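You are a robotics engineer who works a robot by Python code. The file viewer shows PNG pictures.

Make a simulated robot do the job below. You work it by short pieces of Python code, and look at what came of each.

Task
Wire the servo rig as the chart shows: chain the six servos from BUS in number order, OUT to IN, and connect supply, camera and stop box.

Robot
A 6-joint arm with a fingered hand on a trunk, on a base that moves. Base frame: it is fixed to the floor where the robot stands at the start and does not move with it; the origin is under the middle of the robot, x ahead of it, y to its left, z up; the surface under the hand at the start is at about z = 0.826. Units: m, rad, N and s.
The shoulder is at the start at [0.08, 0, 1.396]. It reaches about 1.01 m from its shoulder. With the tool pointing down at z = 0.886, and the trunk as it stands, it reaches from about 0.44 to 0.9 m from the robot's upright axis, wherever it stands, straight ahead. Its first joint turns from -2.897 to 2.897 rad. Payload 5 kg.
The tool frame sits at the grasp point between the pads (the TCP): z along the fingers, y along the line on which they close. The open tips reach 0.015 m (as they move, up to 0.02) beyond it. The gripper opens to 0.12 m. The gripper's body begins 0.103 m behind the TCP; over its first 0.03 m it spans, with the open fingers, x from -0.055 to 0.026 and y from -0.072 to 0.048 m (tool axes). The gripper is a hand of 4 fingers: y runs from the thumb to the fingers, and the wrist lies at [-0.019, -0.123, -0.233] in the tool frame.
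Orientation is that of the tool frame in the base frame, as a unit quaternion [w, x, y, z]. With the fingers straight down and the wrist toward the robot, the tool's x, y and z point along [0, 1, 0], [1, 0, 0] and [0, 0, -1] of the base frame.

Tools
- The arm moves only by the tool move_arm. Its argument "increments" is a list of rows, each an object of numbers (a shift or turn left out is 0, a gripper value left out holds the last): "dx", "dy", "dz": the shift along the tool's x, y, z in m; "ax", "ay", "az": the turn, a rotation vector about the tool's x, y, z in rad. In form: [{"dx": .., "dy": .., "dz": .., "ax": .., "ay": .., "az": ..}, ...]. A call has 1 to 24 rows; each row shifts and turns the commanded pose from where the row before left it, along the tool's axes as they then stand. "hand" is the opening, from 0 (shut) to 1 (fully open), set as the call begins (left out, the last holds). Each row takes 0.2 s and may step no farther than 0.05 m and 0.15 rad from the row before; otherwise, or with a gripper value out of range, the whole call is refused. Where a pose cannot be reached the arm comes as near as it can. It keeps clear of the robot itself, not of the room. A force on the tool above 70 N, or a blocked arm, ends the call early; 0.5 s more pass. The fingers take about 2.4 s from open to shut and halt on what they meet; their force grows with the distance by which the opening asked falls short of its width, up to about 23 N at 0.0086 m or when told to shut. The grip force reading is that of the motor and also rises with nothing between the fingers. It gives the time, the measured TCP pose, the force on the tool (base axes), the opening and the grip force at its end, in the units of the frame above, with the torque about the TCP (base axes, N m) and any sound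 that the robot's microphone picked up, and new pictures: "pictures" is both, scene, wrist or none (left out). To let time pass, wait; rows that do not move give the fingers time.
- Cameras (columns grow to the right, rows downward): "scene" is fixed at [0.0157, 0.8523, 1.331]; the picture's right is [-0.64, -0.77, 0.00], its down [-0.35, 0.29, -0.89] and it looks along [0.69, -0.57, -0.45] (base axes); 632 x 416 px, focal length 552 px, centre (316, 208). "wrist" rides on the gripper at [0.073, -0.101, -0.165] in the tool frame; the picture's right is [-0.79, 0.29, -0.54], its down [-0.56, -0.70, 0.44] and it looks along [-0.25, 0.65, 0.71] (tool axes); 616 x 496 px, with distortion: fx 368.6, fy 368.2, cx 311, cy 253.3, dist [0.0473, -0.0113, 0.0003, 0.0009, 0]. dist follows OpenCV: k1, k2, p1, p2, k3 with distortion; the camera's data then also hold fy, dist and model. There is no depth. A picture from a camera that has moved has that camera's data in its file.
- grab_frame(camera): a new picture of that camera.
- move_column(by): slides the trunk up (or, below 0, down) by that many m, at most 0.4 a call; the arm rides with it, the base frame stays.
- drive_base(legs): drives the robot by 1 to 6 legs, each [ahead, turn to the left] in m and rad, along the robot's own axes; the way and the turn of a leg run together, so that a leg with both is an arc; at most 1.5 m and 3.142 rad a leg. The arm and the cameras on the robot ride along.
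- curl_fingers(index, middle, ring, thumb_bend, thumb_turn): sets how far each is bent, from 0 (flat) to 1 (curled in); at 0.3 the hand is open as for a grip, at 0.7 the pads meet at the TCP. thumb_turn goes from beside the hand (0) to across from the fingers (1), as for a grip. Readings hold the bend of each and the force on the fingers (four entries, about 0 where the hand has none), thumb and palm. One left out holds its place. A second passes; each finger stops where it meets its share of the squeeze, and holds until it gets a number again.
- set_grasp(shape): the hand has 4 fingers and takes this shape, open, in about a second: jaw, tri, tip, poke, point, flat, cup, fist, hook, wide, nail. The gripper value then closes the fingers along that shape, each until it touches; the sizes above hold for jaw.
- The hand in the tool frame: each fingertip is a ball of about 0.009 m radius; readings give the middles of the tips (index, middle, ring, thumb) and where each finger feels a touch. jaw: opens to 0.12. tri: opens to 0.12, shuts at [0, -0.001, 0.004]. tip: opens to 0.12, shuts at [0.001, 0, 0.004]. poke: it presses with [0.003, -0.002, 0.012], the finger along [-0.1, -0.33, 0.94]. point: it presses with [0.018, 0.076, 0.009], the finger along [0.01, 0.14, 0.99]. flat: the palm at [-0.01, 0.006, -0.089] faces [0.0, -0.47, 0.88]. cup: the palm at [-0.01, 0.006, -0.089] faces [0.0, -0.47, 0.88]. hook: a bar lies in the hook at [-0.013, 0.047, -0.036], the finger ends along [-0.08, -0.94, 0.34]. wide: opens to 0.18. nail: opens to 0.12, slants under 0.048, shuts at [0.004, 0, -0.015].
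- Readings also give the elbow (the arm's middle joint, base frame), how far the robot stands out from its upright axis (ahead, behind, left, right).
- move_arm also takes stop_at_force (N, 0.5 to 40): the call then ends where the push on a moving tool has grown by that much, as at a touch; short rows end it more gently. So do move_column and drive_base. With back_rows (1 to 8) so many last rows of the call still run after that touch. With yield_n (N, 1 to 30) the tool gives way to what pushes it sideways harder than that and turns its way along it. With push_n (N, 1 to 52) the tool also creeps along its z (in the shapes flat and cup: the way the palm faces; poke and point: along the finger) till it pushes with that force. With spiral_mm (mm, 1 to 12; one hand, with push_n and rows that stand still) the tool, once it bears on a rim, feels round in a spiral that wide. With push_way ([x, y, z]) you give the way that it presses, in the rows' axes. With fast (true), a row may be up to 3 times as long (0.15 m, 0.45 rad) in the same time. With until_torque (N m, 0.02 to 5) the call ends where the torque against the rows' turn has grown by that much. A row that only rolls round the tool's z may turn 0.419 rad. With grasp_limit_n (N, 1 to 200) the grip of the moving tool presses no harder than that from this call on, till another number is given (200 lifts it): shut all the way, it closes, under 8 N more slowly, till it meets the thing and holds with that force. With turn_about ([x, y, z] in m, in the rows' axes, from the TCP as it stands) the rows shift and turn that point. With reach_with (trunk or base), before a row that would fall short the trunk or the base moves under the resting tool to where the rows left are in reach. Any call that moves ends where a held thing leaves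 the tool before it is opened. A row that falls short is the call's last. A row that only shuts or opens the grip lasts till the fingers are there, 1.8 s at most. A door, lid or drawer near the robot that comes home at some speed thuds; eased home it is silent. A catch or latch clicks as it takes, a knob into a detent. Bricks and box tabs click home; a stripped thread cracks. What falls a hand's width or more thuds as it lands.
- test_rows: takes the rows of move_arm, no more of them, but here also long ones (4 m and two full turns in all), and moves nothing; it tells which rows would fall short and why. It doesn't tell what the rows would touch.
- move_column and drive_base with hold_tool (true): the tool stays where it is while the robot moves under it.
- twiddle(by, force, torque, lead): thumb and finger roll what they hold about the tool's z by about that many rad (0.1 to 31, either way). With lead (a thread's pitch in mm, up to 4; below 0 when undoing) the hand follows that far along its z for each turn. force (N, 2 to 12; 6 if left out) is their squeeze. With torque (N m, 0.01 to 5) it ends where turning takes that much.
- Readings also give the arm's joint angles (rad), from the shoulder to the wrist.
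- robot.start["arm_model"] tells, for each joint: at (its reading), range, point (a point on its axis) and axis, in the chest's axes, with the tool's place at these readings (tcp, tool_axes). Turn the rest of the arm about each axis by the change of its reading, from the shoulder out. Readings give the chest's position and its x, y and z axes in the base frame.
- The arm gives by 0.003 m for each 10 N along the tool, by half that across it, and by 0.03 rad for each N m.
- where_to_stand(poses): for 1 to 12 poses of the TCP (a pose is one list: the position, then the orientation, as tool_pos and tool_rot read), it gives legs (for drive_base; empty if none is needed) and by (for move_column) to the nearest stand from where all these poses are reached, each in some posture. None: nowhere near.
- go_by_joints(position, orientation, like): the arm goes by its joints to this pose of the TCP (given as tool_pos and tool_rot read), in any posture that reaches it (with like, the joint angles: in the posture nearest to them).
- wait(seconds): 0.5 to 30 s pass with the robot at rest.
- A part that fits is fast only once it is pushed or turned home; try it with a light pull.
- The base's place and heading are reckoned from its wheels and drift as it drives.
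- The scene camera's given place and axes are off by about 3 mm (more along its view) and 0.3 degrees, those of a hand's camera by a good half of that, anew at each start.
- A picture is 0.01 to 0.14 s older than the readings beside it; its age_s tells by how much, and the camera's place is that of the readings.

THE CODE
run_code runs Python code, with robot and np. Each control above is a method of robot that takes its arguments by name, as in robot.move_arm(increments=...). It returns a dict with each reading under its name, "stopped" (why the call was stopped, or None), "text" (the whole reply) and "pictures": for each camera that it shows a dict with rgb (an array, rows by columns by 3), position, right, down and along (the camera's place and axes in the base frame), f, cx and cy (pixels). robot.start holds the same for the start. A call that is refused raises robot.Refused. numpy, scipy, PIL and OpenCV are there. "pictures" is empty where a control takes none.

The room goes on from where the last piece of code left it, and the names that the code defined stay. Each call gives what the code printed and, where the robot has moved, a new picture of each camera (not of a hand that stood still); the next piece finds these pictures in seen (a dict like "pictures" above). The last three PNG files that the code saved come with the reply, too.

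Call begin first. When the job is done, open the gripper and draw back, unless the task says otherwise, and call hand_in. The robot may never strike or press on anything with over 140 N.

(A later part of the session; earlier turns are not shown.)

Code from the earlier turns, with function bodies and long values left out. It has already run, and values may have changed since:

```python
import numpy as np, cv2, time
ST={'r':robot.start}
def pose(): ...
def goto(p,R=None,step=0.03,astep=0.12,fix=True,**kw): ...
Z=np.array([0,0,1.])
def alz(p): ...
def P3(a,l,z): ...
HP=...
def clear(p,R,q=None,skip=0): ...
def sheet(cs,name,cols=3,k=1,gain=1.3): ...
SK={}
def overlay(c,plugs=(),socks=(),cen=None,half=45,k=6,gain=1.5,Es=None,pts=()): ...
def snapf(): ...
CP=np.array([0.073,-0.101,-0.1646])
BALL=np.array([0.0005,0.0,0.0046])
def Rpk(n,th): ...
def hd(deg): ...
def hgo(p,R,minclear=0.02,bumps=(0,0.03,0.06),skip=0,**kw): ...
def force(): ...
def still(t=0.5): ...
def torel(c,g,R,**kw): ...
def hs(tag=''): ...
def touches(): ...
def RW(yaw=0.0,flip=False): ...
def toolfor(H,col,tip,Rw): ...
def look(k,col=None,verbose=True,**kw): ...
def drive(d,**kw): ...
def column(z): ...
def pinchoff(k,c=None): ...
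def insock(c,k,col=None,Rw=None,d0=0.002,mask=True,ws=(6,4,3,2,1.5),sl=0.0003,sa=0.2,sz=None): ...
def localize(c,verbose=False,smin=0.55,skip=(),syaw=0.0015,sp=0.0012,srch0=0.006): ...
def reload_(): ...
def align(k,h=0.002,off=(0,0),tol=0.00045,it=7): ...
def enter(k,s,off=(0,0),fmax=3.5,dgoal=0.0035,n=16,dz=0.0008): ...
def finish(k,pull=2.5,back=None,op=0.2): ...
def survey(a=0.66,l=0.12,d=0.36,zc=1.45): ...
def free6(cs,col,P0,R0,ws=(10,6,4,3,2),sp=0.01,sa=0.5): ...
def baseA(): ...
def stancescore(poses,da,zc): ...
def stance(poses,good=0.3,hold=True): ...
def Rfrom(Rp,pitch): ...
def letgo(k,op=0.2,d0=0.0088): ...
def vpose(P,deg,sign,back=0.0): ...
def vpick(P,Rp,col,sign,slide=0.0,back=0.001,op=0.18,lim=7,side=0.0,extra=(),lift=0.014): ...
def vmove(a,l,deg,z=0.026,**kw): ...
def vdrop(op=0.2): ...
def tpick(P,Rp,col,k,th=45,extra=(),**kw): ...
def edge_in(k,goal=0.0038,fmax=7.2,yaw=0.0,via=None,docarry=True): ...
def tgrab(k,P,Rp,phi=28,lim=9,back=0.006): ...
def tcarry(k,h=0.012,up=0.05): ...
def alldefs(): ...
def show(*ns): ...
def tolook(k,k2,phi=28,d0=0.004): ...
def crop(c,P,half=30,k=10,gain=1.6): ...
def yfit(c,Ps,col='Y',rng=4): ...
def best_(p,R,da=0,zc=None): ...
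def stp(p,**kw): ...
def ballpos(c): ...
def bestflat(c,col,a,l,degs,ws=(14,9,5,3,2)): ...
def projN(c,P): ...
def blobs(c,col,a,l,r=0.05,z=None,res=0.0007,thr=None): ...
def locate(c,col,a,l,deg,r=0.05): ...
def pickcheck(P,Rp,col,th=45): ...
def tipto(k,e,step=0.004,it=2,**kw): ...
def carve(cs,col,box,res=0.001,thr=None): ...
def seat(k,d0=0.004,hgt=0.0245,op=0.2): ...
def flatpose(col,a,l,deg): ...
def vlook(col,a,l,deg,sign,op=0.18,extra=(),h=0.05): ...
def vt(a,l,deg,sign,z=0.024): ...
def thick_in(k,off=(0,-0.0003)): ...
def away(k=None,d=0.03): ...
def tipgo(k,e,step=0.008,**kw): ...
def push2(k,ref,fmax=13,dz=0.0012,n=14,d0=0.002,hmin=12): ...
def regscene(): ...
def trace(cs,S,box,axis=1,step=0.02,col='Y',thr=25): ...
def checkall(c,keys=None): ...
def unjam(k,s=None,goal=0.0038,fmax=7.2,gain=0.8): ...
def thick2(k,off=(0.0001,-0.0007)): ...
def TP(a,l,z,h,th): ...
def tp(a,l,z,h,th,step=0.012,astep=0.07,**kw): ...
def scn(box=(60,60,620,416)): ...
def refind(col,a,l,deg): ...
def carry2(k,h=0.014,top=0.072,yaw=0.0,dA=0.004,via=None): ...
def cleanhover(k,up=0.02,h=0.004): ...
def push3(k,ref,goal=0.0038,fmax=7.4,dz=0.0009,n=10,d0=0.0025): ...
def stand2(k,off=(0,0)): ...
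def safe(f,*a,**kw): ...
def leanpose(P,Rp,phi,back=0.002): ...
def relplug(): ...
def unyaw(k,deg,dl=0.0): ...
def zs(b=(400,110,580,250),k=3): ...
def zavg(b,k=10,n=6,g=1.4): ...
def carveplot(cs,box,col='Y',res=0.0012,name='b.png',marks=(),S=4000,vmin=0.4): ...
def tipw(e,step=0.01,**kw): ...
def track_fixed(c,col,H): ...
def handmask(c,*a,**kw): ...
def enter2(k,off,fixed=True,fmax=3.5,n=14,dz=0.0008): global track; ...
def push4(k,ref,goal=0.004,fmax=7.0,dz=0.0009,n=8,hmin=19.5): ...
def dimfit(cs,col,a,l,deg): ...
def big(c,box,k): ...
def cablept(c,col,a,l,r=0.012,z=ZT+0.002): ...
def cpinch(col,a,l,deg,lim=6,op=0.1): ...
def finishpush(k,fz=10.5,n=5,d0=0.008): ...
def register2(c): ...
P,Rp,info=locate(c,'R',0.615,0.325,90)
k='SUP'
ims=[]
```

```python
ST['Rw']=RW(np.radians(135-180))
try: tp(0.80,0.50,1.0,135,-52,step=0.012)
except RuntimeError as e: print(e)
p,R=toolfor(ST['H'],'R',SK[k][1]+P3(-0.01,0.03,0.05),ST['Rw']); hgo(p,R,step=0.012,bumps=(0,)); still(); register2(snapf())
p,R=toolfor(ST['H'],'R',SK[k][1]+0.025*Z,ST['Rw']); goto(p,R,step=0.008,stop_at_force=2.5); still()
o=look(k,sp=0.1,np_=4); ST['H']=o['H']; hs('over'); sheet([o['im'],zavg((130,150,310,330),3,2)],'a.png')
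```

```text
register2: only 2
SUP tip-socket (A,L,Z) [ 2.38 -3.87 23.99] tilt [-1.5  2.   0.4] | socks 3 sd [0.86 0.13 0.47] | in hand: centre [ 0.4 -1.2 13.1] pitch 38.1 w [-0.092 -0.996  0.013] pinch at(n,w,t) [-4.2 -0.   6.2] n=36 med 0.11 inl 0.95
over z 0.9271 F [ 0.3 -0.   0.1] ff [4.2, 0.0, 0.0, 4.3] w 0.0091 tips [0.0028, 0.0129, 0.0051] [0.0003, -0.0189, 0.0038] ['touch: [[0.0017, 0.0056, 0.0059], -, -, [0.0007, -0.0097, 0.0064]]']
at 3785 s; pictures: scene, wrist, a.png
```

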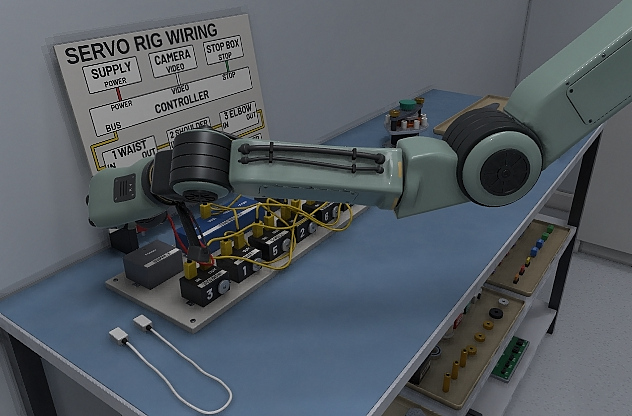

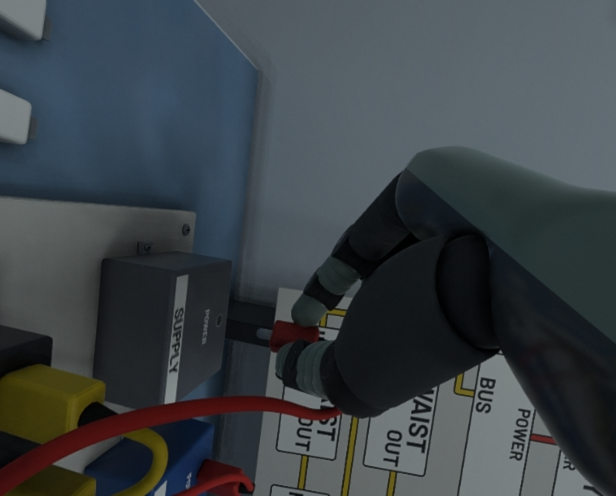

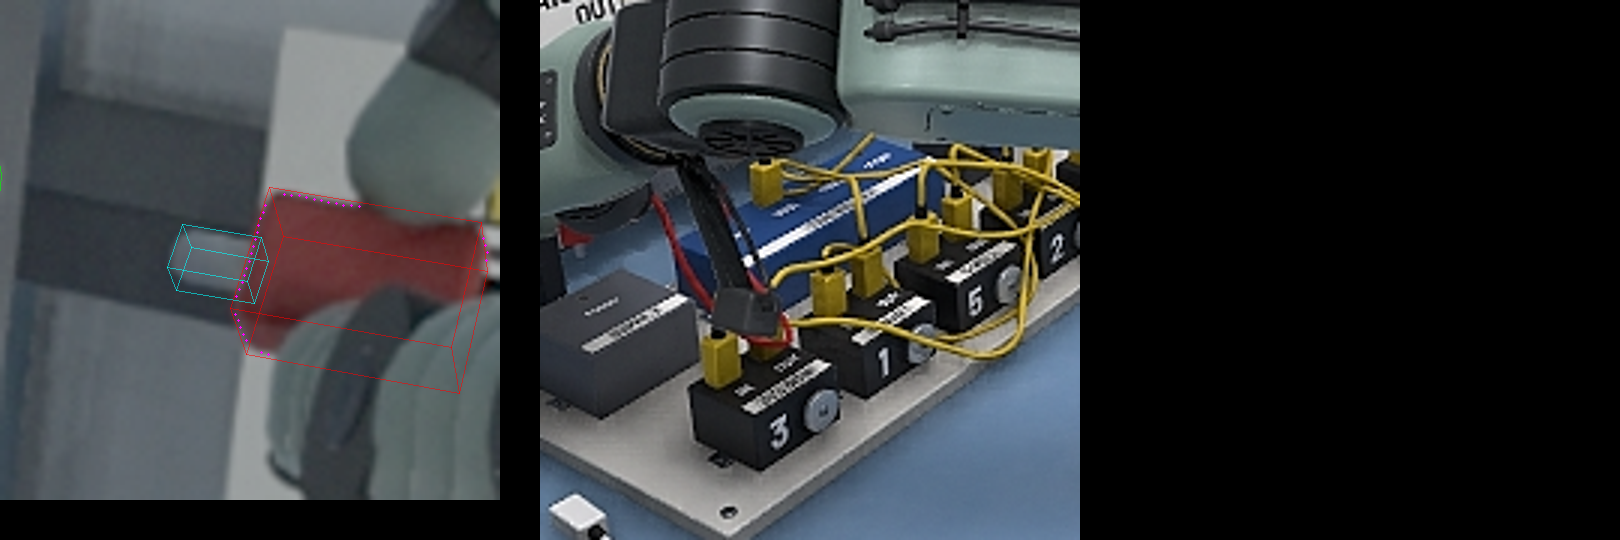

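```python
import inspect
for n in ['look','toolfor','torel','align','enter']:
    try: show(n)
    except Exception as e: print(n,e)
```

```text
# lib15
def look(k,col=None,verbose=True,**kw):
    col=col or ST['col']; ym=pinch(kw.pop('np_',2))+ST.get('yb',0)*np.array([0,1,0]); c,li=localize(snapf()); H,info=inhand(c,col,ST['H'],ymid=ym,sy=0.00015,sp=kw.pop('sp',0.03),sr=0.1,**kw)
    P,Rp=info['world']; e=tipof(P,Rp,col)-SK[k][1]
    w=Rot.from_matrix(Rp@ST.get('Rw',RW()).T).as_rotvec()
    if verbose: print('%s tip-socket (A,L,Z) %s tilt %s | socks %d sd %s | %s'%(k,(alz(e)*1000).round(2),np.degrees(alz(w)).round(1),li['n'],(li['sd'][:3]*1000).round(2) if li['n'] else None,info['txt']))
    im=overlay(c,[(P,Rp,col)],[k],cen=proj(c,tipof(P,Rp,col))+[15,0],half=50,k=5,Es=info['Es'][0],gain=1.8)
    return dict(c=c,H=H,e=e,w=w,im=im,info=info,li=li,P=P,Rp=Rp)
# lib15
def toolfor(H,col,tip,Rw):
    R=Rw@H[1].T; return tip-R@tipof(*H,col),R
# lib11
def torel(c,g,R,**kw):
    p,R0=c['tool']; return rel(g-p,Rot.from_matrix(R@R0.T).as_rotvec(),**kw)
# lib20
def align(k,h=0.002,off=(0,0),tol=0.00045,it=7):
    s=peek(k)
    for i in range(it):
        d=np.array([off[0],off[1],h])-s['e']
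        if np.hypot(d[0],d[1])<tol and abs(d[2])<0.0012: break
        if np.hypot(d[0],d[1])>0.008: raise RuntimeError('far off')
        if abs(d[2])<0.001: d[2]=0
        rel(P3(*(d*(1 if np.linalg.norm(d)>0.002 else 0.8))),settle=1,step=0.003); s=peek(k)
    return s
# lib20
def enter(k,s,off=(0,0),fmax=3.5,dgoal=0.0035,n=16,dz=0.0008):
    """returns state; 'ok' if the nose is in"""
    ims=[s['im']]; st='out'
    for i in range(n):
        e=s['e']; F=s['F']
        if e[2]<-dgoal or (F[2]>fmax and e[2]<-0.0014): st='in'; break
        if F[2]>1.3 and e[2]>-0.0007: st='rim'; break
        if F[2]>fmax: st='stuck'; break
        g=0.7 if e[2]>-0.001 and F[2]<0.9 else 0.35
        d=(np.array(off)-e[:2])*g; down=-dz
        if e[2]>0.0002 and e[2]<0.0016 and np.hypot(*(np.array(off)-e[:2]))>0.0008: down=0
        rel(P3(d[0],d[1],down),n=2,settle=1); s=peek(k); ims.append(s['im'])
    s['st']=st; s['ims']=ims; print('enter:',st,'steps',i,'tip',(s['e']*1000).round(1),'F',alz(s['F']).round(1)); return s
at 3785 s; pictures: none, as the robot has not moved
```

```python
for n in ['peek','push3','letgo','regrip','push2','finishpush','away']:
    try: show(n)
    except Exception as e: print(n,e)
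```

```text
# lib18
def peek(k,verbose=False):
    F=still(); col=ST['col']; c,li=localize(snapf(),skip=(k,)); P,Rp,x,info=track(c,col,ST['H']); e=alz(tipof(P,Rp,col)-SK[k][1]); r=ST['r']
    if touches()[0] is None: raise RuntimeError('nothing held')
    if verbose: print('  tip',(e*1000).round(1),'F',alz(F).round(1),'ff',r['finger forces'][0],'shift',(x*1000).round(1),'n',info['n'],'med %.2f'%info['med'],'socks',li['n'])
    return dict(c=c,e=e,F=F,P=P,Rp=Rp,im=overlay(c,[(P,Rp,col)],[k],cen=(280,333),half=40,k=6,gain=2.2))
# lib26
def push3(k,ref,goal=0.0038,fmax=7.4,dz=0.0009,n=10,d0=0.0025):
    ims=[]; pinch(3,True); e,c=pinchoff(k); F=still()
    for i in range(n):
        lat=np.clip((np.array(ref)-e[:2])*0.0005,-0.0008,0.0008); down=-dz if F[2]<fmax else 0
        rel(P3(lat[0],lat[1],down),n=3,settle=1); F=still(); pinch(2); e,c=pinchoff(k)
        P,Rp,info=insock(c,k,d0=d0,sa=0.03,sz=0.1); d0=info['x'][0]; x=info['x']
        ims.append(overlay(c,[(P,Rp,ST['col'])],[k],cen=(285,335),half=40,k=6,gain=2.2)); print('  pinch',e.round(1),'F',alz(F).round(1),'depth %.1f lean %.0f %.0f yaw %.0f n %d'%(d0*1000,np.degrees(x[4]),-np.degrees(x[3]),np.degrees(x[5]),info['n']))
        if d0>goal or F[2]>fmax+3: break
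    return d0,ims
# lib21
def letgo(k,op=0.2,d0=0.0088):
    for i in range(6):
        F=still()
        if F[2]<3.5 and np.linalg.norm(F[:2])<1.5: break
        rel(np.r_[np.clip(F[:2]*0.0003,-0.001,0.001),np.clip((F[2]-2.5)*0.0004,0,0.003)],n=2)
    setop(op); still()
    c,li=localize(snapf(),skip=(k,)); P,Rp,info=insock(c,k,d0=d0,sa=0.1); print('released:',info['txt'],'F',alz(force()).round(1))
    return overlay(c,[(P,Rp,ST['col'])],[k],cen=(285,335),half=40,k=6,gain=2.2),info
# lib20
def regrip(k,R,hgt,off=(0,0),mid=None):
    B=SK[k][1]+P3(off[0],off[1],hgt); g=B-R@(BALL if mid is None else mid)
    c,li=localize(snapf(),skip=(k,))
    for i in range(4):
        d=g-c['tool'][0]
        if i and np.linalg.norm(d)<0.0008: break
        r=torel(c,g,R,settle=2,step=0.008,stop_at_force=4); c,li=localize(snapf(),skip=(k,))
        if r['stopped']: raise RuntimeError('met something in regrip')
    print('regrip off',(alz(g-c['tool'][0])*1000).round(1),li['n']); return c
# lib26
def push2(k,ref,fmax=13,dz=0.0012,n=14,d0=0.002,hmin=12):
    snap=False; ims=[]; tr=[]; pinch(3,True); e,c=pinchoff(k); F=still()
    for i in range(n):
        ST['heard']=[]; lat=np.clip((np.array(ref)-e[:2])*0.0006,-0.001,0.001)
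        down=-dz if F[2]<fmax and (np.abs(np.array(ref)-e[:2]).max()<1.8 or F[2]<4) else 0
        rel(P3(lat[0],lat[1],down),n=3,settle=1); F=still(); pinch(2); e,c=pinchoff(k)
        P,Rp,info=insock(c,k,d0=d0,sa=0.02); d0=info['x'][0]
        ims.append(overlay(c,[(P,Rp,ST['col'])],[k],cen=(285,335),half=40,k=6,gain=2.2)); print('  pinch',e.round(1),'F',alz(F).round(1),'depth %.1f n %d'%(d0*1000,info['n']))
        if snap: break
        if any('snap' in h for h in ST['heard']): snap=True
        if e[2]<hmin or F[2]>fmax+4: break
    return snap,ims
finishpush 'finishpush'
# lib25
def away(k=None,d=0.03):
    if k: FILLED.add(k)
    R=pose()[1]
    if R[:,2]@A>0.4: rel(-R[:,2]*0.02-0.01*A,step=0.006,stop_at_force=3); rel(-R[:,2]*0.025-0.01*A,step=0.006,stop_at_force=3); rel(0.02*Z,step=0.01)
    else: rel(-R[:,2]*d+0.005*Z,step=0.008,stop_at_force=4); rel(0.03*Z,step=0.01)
at 3785 s; pictures: none, as the robot has not moved
```

```python
k='SUP'
o=look(k)
c=o['c']
from PIL import Image
Image.fromarray(c['rgb'].astype(np.uint8)).resize((1232,992),Image.LANCZOS).save('full.png')
o['im'].save('ov.png') if hasattr(o['im'],'save') else Image.fromarray(o['im']).save('ov.png')
print(o['li'])
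print(pose(), force())
scn()
```

```text
SUP tip-socket (A,L,Z) [ 2.19 -3.66 24.07] tilt [-1.2  1.9  0.4] | socks 3 sd [0.86 0.13 0.47] | in hand: centre [ 0.4 -1.4 12.9] pitch 37.9 w [-0.088 -0.996  0.016] pinch at(n,w,t) [-4.1 -0.   6.1] n=37 med 0.11 inl 0.95
{'n': 3, 'd': array([ 0.    ,  0.0008, -0.0006,  0.    ,  0.0001,  0.0001]), 'err': {'SUP': np.float64(0.29), 'SUPt': np.float64(0.01), 'SUPl': np.float64(0.08)}, 'sd': array([0.0009, 0.0001, 0.0005, 0.0012, 0.0012, 0.0014])}
(array([0.7398, 0.6121, 0.9271]), array([[-0.5176,  0.526 ,  0.6749],
       [ 0.3419,  0.8502, -0.4004],
       [-0.7844,  0.0235, -0.6199]])) [ 0.09 -0.63 -0.23]
at 3785 s; pictures: scene, wrist, full.png, ov.png
```

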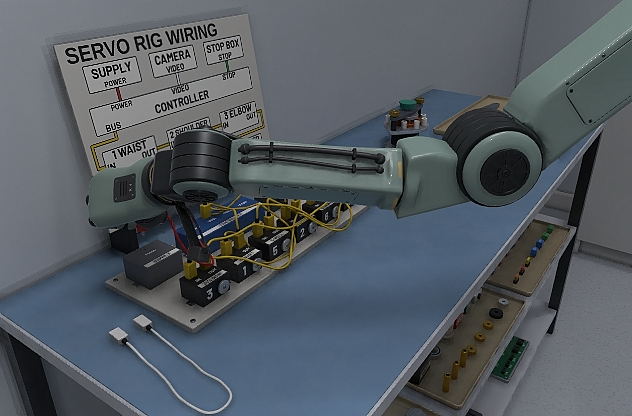

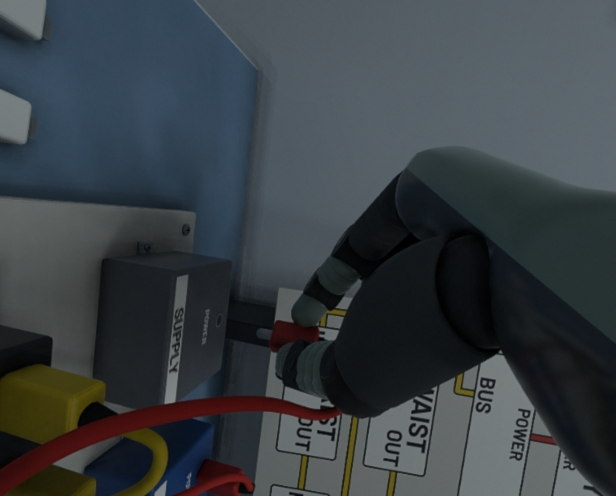

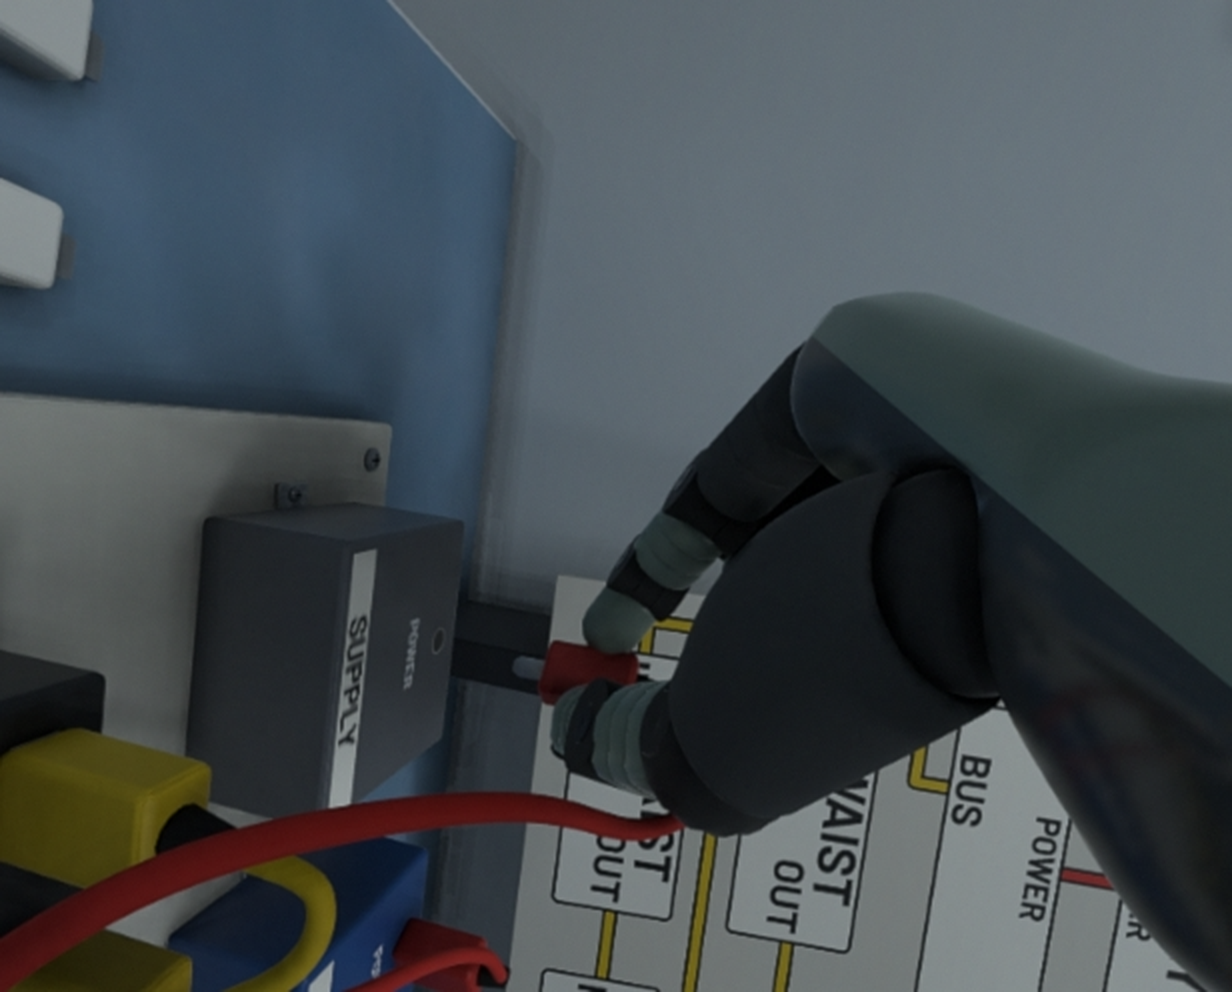

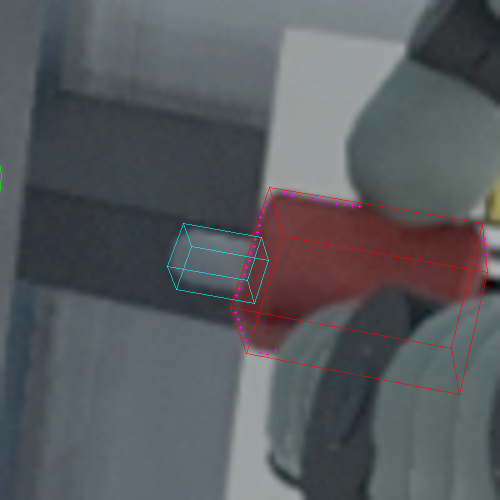

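```python
ST['H']=o['H']
g,R=toolfor(ST['H'],'R',SK[k][1]+0.012*Z,ST['Rw'])
r=torel(o['c'],g,R,settle=2,step=0.004,stop_at_force=4); print(r['stopped'],alz(force()).round(1))
o=look(k); ST['H']=o['H']; im1=o['im']
g,R=toolfor(ST['H'],'R',SK[k][1]+0.005*Z,ST['Rw'])
r=torel(o['c'],g,R,settle=2,step=0.003,stop_at_force=4); print(r['stopped'],alz(force()).round(1))
o=look(k)
sheet([im1,o['im']])
print(o['li'])
```

```text
None [ 0.4  0.1 -0.1]
SUP tip-socket (A,L,Z) [-1.6   0.19 11.93] tilt [ 0.7  0.7 -0.3] | socks 2 sd [1.01 0.15 0.44] | in hand: centre [ 0.6 -1.5 12.5] pitch 36.8 w [-0.079 -0.997  0.008] pinch at(n,w,t) [-3.8 -0.   5.7] n=38 med 0.20 inl 0.97
None [ 0.1  0.1 -0.1]
SUP tip-socket (A,L,Z) [-1.64  0.25  6.04] tilt [-1.1  1.3 -0.1] | socks 3 sd [0.26 0.14 0.2 ] | in hand: centre [ 1.  -1.9 11.5] pitch 36.7 w [-0.098 -0.995 -0.008] pinch at(n,w,t) [-3.4 -0.   4.6] n=35 med 0.11 inl 1.00
Traceback (most recent call last):
  File "code321", line 8, in <module>
    sheet([im1,o['im']])
    ~~~~~^^^^^^^^^^^^^^^
TypeError: sheet() missing 1 required positional argument: 'name'
at 3789 s; pictures: scene, wrist
```

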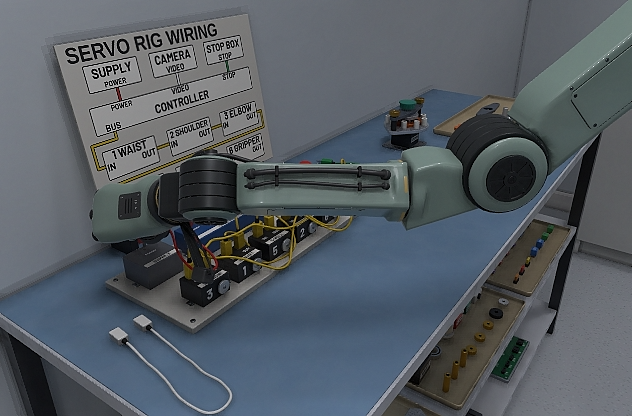

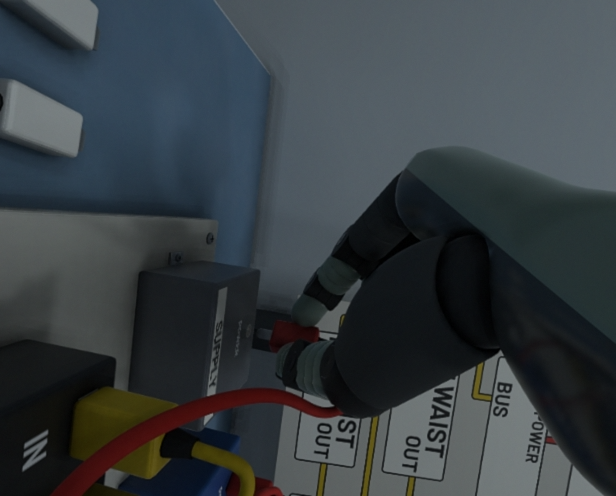

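```python
ims=[im1,o['im']]
Hs=[]
for i in range(3):
    o=look(k); Hs.append(o['H'])
show('avgH')
ims.append(o['im'])
sheet(ims,'s.png')
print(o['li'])
```

```text
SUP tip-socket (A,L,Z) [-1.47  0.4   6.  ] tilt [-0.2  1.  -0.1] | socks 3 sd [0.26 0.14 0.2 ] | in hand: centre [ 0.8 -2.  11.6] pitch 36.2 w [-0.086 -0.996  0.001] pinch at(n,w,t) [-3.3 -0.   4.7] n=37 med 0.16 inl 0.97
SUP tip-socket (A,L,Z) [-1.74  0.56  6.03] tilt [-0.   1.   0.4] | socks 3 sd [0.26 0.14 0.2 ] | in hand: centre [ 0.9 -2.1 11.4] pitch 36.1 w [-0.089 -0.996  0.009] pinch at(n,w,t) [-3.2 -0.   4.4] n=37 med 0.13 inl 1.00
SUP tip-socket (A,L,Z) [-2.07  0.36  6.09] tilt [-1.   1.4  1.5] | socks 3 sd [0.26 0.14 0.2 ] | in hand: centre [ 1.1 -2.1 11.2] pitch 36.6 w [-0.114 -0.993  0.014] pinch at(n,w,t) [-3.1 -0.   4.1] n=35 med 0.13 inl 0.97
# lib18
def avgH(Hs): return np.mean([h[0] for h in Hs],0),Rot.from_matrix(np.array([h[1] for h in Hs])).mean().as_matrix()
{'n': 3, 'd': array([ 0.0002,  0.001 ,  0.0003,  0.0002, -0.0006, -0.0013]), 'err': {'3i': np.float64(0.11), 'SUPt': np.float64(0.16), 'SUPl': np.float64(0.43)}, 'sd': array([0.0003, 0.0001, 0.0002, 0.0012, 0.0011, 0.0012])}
at 3791 s; pictures: scene, wrist, s.png
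```

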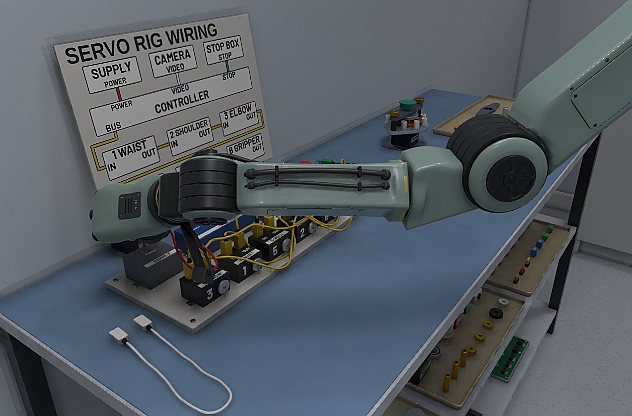

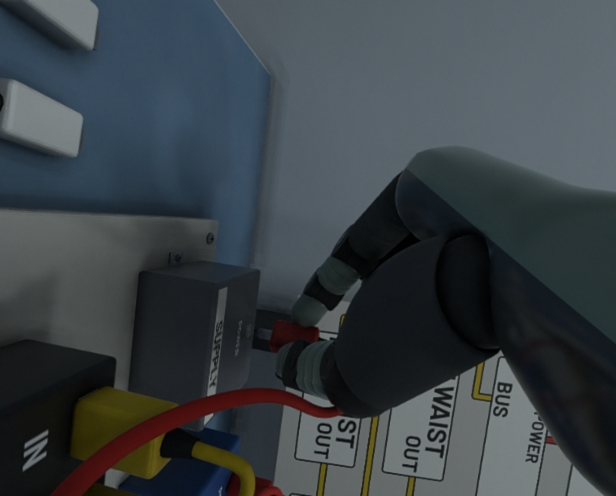

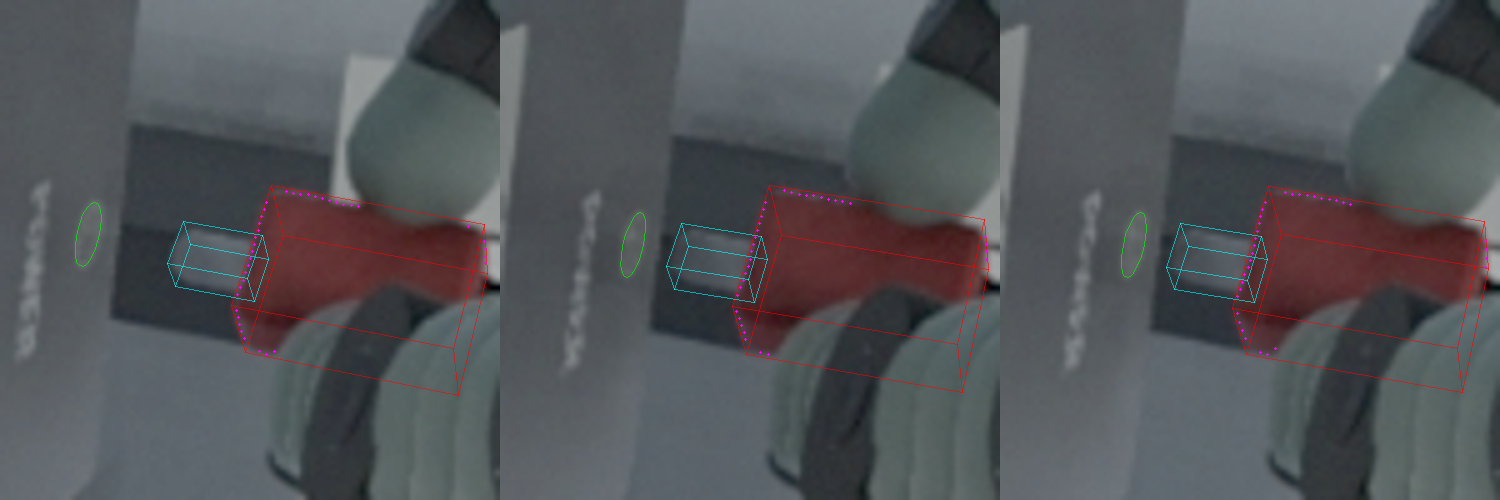

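```python
show('pinch')
for i in range(4): print((pinch(4,True)*1000).round(2))
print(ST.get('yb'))
o=look(k,np_=8)
```

```text
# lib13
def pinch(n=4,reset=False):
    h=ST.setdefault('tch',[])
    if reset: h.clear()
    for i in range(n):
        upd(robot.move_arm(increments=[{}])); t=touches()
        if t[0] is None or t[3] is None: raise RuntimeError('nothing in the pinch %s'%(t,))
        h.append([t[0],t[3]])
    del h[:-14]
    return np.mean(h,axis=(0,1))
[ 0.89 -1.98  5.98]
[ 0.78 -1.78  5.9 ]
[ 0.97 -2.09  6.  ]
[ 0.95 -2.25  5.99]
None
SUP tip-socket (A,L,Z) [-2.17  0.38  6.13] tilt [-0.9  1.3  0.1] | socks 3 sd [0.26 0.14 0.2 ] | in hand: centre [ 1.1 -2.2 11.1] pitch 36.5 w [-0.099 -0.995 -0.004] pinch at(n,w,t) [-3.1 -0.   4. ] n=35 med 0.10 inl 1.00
at 3798 s; pictures: scene, wrist
```

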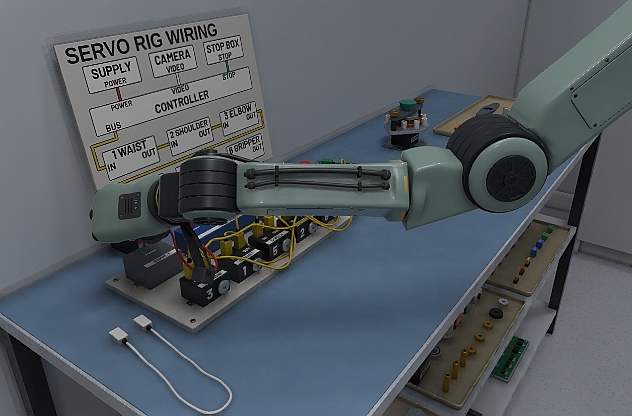

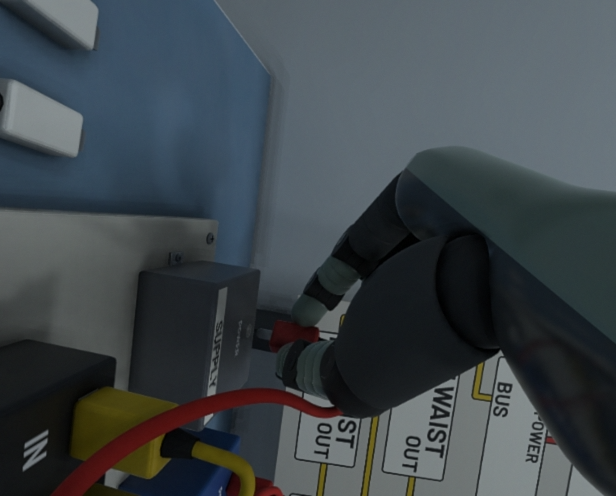

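```python
o=look(k,np_=2); ST['H']=o['H']
s=align(k); print((s['e']*1000).round(1),alz(s['F']).round(1))
s=enter(k,s,dgoal=.004)
sheet(s['ims'][-8:],'s.png',4)
```

```text
SUP tip-socket (A,L,Z) [-2.36  0.33  6.19] tilt [-1.3  1.6 -0. ] | socks 3 sd [0.26 0.14 0.2 ] | in hand: centre [ 1.1 -2.2 10.9] pitch 36.6 w [-0.104 -0.995 -0.011] pinch at(n,w,t) [-3.  -0.   3.8] n=35 med 0.10 inl 1.00
[-0.3 -0.1  1.5] [ 0.1 -0.1  0.2]
enter: in steps 10 tip [-0.3  0.4 -2.2] F [-0.   1.4  4.4]
at 3816 s; pictures: scene, wrist, s.png
```

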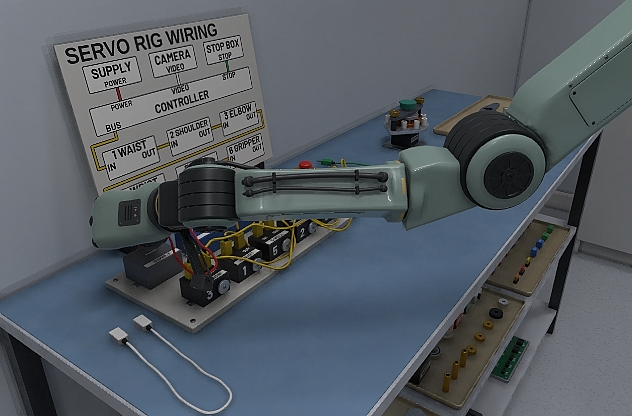

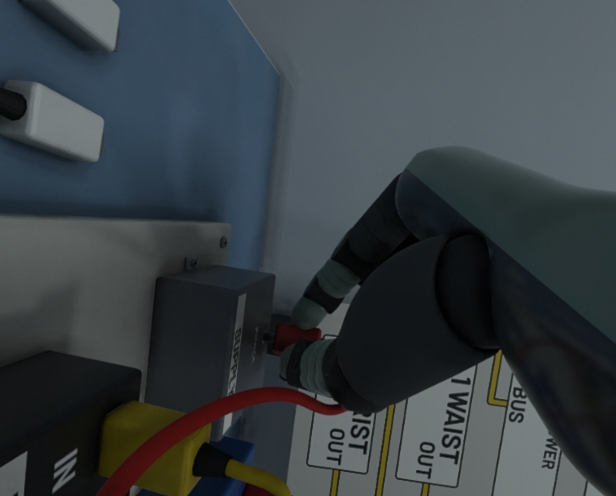

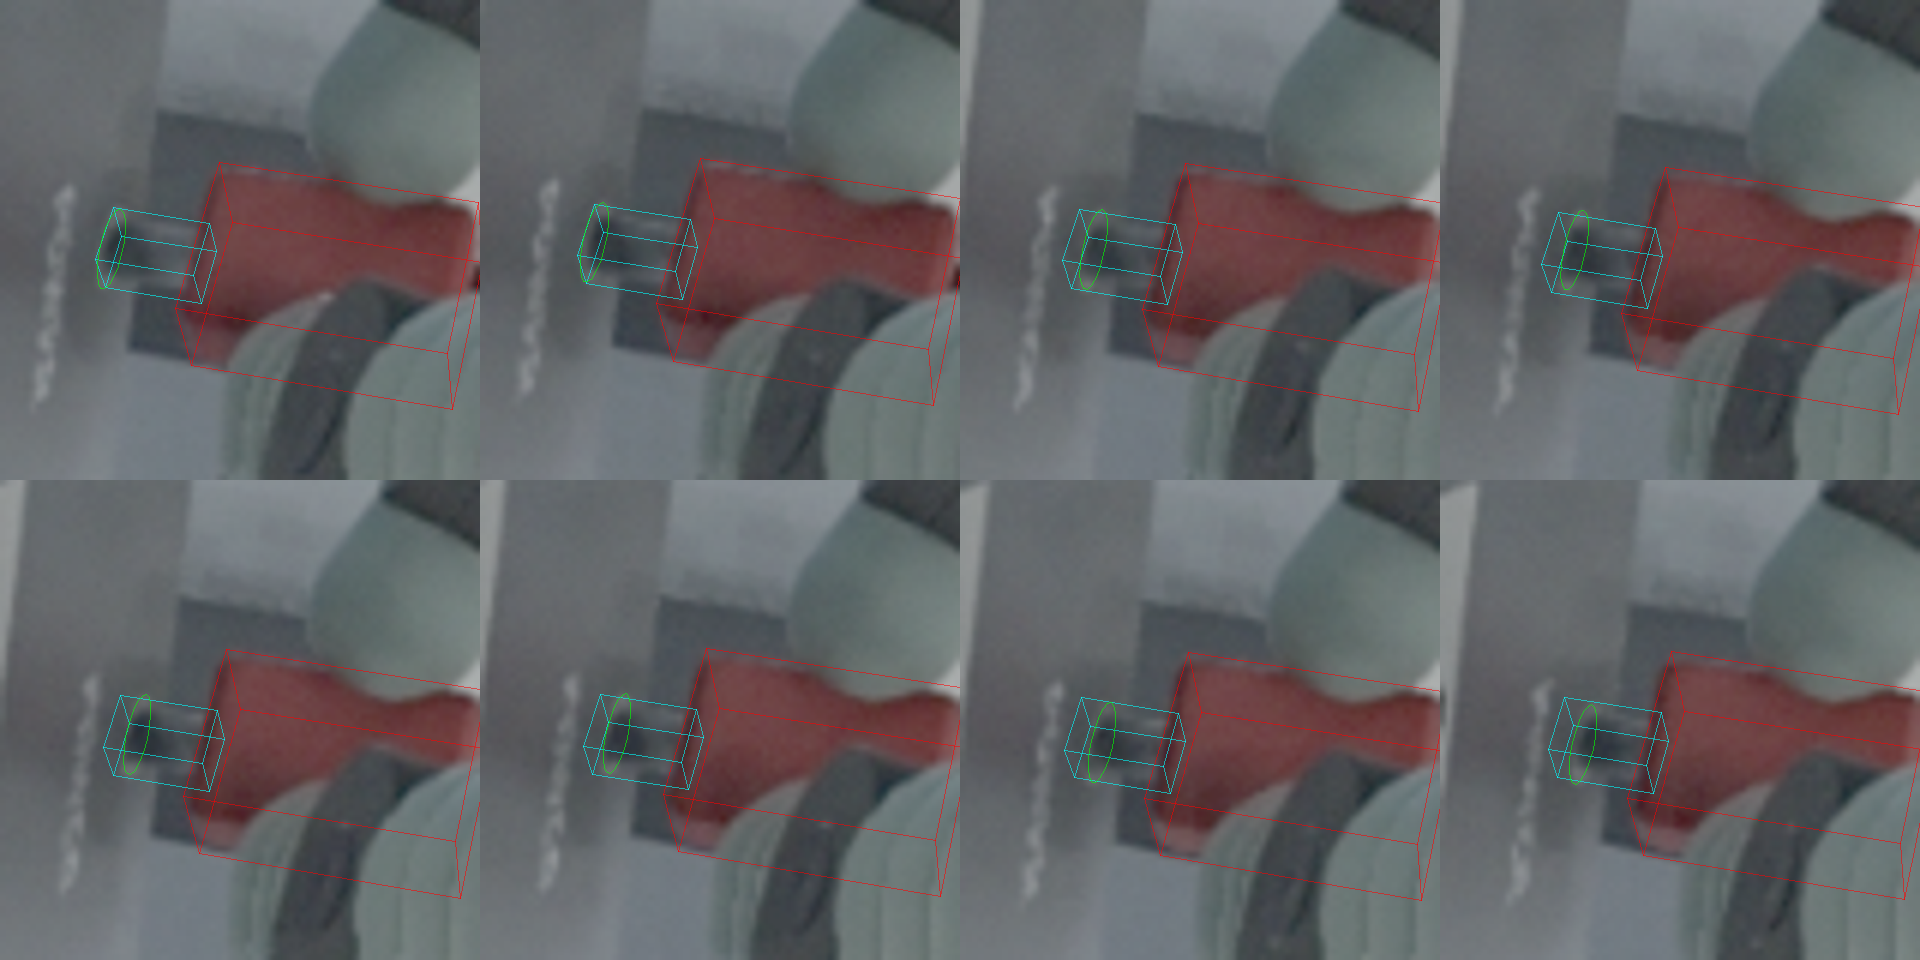

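```python
pinch(4,True); e,c=pinchoff(k); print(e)
P,Rp,info=insock(c,k,d0=0.002,sa=0.03,sz=0.1); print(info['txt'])
ref=hd(np.radians(135)) if False else None
show('hd'); show('insock')
```

```text
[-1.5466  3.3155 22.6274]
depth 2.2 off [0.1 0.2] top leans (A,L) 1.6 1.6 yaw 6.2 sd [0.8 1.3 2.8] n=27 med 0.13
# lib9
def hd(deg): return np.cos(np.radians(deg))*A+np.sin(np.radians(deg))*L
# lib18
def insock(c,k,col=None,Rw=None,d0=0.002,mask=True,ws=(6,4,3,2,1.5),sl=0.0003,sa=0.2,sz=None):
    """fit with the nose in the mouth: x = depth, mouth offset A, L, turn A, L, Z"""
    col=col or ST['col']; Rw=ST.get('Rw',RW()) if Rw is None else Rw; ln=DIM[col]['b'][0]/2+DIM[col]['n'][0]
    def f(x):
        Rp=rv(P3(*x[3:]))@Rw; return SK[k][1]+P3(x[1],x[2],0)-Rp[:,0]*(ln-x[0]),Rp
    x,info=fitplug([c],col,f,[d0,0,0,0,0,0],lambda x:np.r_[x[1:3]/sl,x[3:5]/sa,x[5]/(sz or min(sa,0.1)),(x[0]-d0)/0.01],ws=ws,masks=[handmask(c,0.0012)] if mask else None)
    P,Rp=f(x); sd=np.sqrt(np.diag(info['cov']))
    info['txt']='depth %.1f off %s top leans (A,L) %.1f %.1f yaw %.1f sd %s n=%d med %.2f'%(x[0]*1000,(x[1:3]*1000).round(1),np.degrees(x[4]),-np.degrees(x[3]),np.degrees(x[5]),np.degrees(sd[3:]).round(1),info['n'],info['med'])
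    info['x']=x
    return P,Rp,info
at 3818 s; pictures: scene, wrist
```

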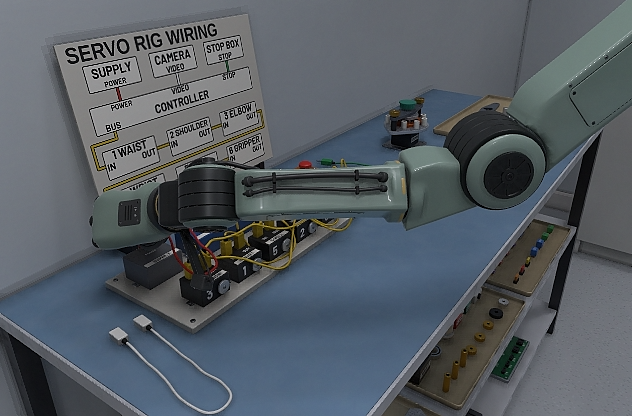

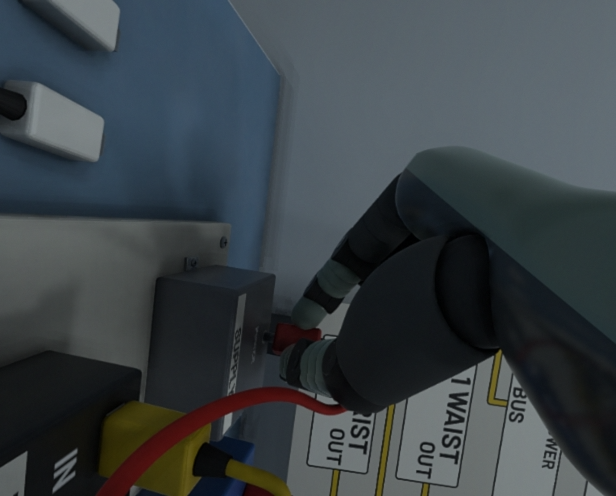

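```python
d0,ims=push3(k,(-2.3,2.6),goal=.0043)
sheet(ims[-8:],'s.png',4)
```

```text
pinch [-2.1  3.3 21.7] F [-0.1  1.8  4.7] depth 2.8 lean 2 2 yaw 8 n 26
  pinch [-1.4  2.5 20.7] F [-0.4  2.2  6.3] depth 3.5 lean 2 1 yaw 10 n 25
  pinch [-2.4  3.4 20.3] F [0.  2.2 6.6] depth 3.8 lean 1 1 yaw 2 n 21
  pinch [-2.   2.9 19.3] F [-0.5  2.2  8.1] depth 4.2 lean 1 1 yaw 6 n 23
  pinch [-2.5  2.7 17.2] F [-0.8  2.2  5. ] depth 4.2 lean 0 -0 yaw 0 n 0
  pinch [-2.1  2.6 16.8] F [-2.5  3.7  4.2] depth 4.2 lean 0 -0 yaw 0 n 0
  pinch [-2.4  3.1 16.4] F [-2.8  3.4  4.9] depth 4.2 lean 0 -0 yaw 0 n 0
  pinch [-2.2  3.  15.9] F [-2.9  3.6  5.5] depth 4.2 lean 0 -0 yaw 0 n 0
  pinch [-1.8  2.3 14.9] F [-3.7  4.1  5.8] depth 4.2 lean 0 -0 yaw 0 n 0
  pinch [-2.2  2.  13.7] F [-2.8  4.9  6.6] depth 4.2 lean 0 -0 yaw 0 n 0
at 3839 s; pictures: scene, wrist, s.png
```

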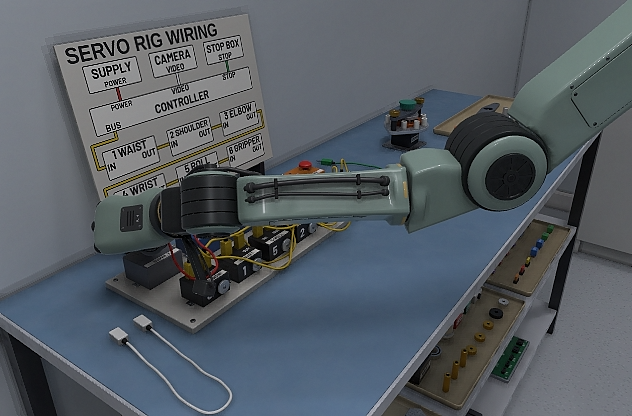

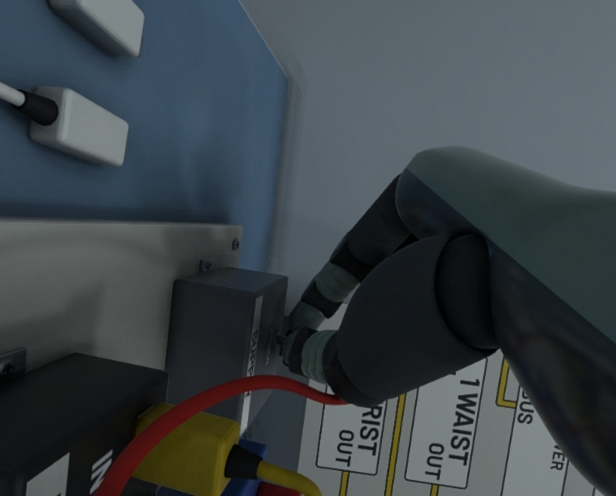

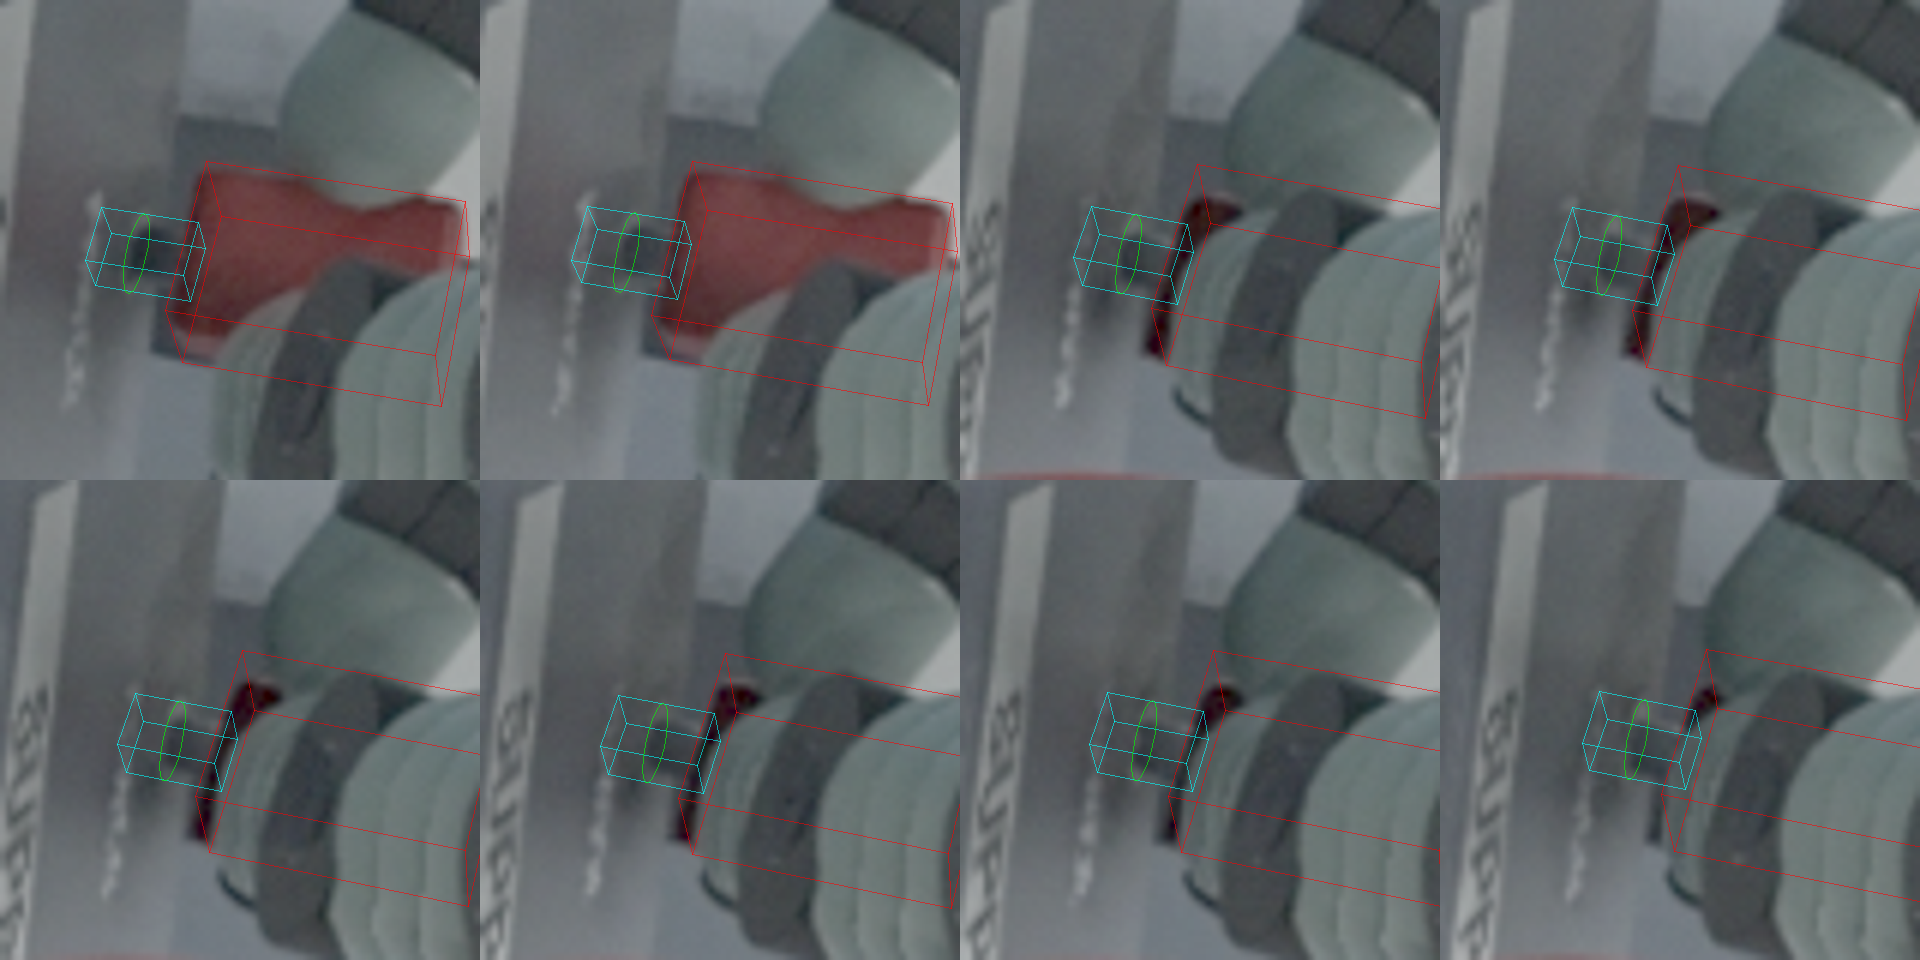

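```python
still(); r=ST['r']; print(r['text'])
c,li=localize(snapf(),skip=(k,))
p,R=c['tool']
for t in touches():
    print(None if t is None else (alz(p+R@np.array(t)-SK[k][1])*1000).round(1))
sheet([overlay(c,[],[k],cen=(300,335),half=55,k=6,gain=2.6)],'s.png')
show('zs')
```

```text
time: 3839.8
tool_pos: [0.7349, 0.6154, 0.892]
tool_rot: [0.44, 0.251, 0.857, -0.094]
contact_force: [-3.0, 2.8, 5.5]
mean force: [-3.64, 4.36, 6.49]
moment: [0.0, -0.02, -0.03]
gripper_width: 0.0018
gripper_force: 5.3
shape: tip
bend: [0.7, 0.99, 1.0, 0.68, 1.0]
finger forces: [5.8, 0.1, 0.0, 0.1, 4.7, 0.0]
fingertips: [[0.0034, 0.0065, 0.0062], [-0.0105, -0.0043, -0.066], [-0.0332, -0.0056, -0.0746], [-0.0001, -0.0091, 0.0032]]
touch: [[0.0013, 0.0025, 0.0075], -, -, [-0.0027, -0.0065, 0.009]]
joint angles: [-0.717, 0.716, 0.0, 0.846, -0.967, -0.873, 0.058]
elbow: [0.3374, 0.3052, 1.0787]
trunk travel left (down, up): [-0.639, 0.201]
robot x, y, heading: [0.1045, 0.0318, 0.292]
stands out: [0.8, 0.296, 0.478, 0.338]
chest position: [0.104, 0.0305, 1.3616]
chest axes: [[0.9569, 0.2903, 0.001], [-0.2903, 0.9569, -0.0004], [-0.001, 0.0001, 1.0]]
[-0.   6.9 12.5]
None
None
[-4.4 -1.9 14.3]
Traceback (most recent call last):
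  File "code327", line 7, in <module>
    show('zs')
    ~~~~^^^^^^
  File "code96", line 19, in show
    print('#',DD[n][0]); print(DD[n][1])
              ~~^^^
KeyError: 'zs'
at 3840 s; pictures: scene, wrist, s.png
```

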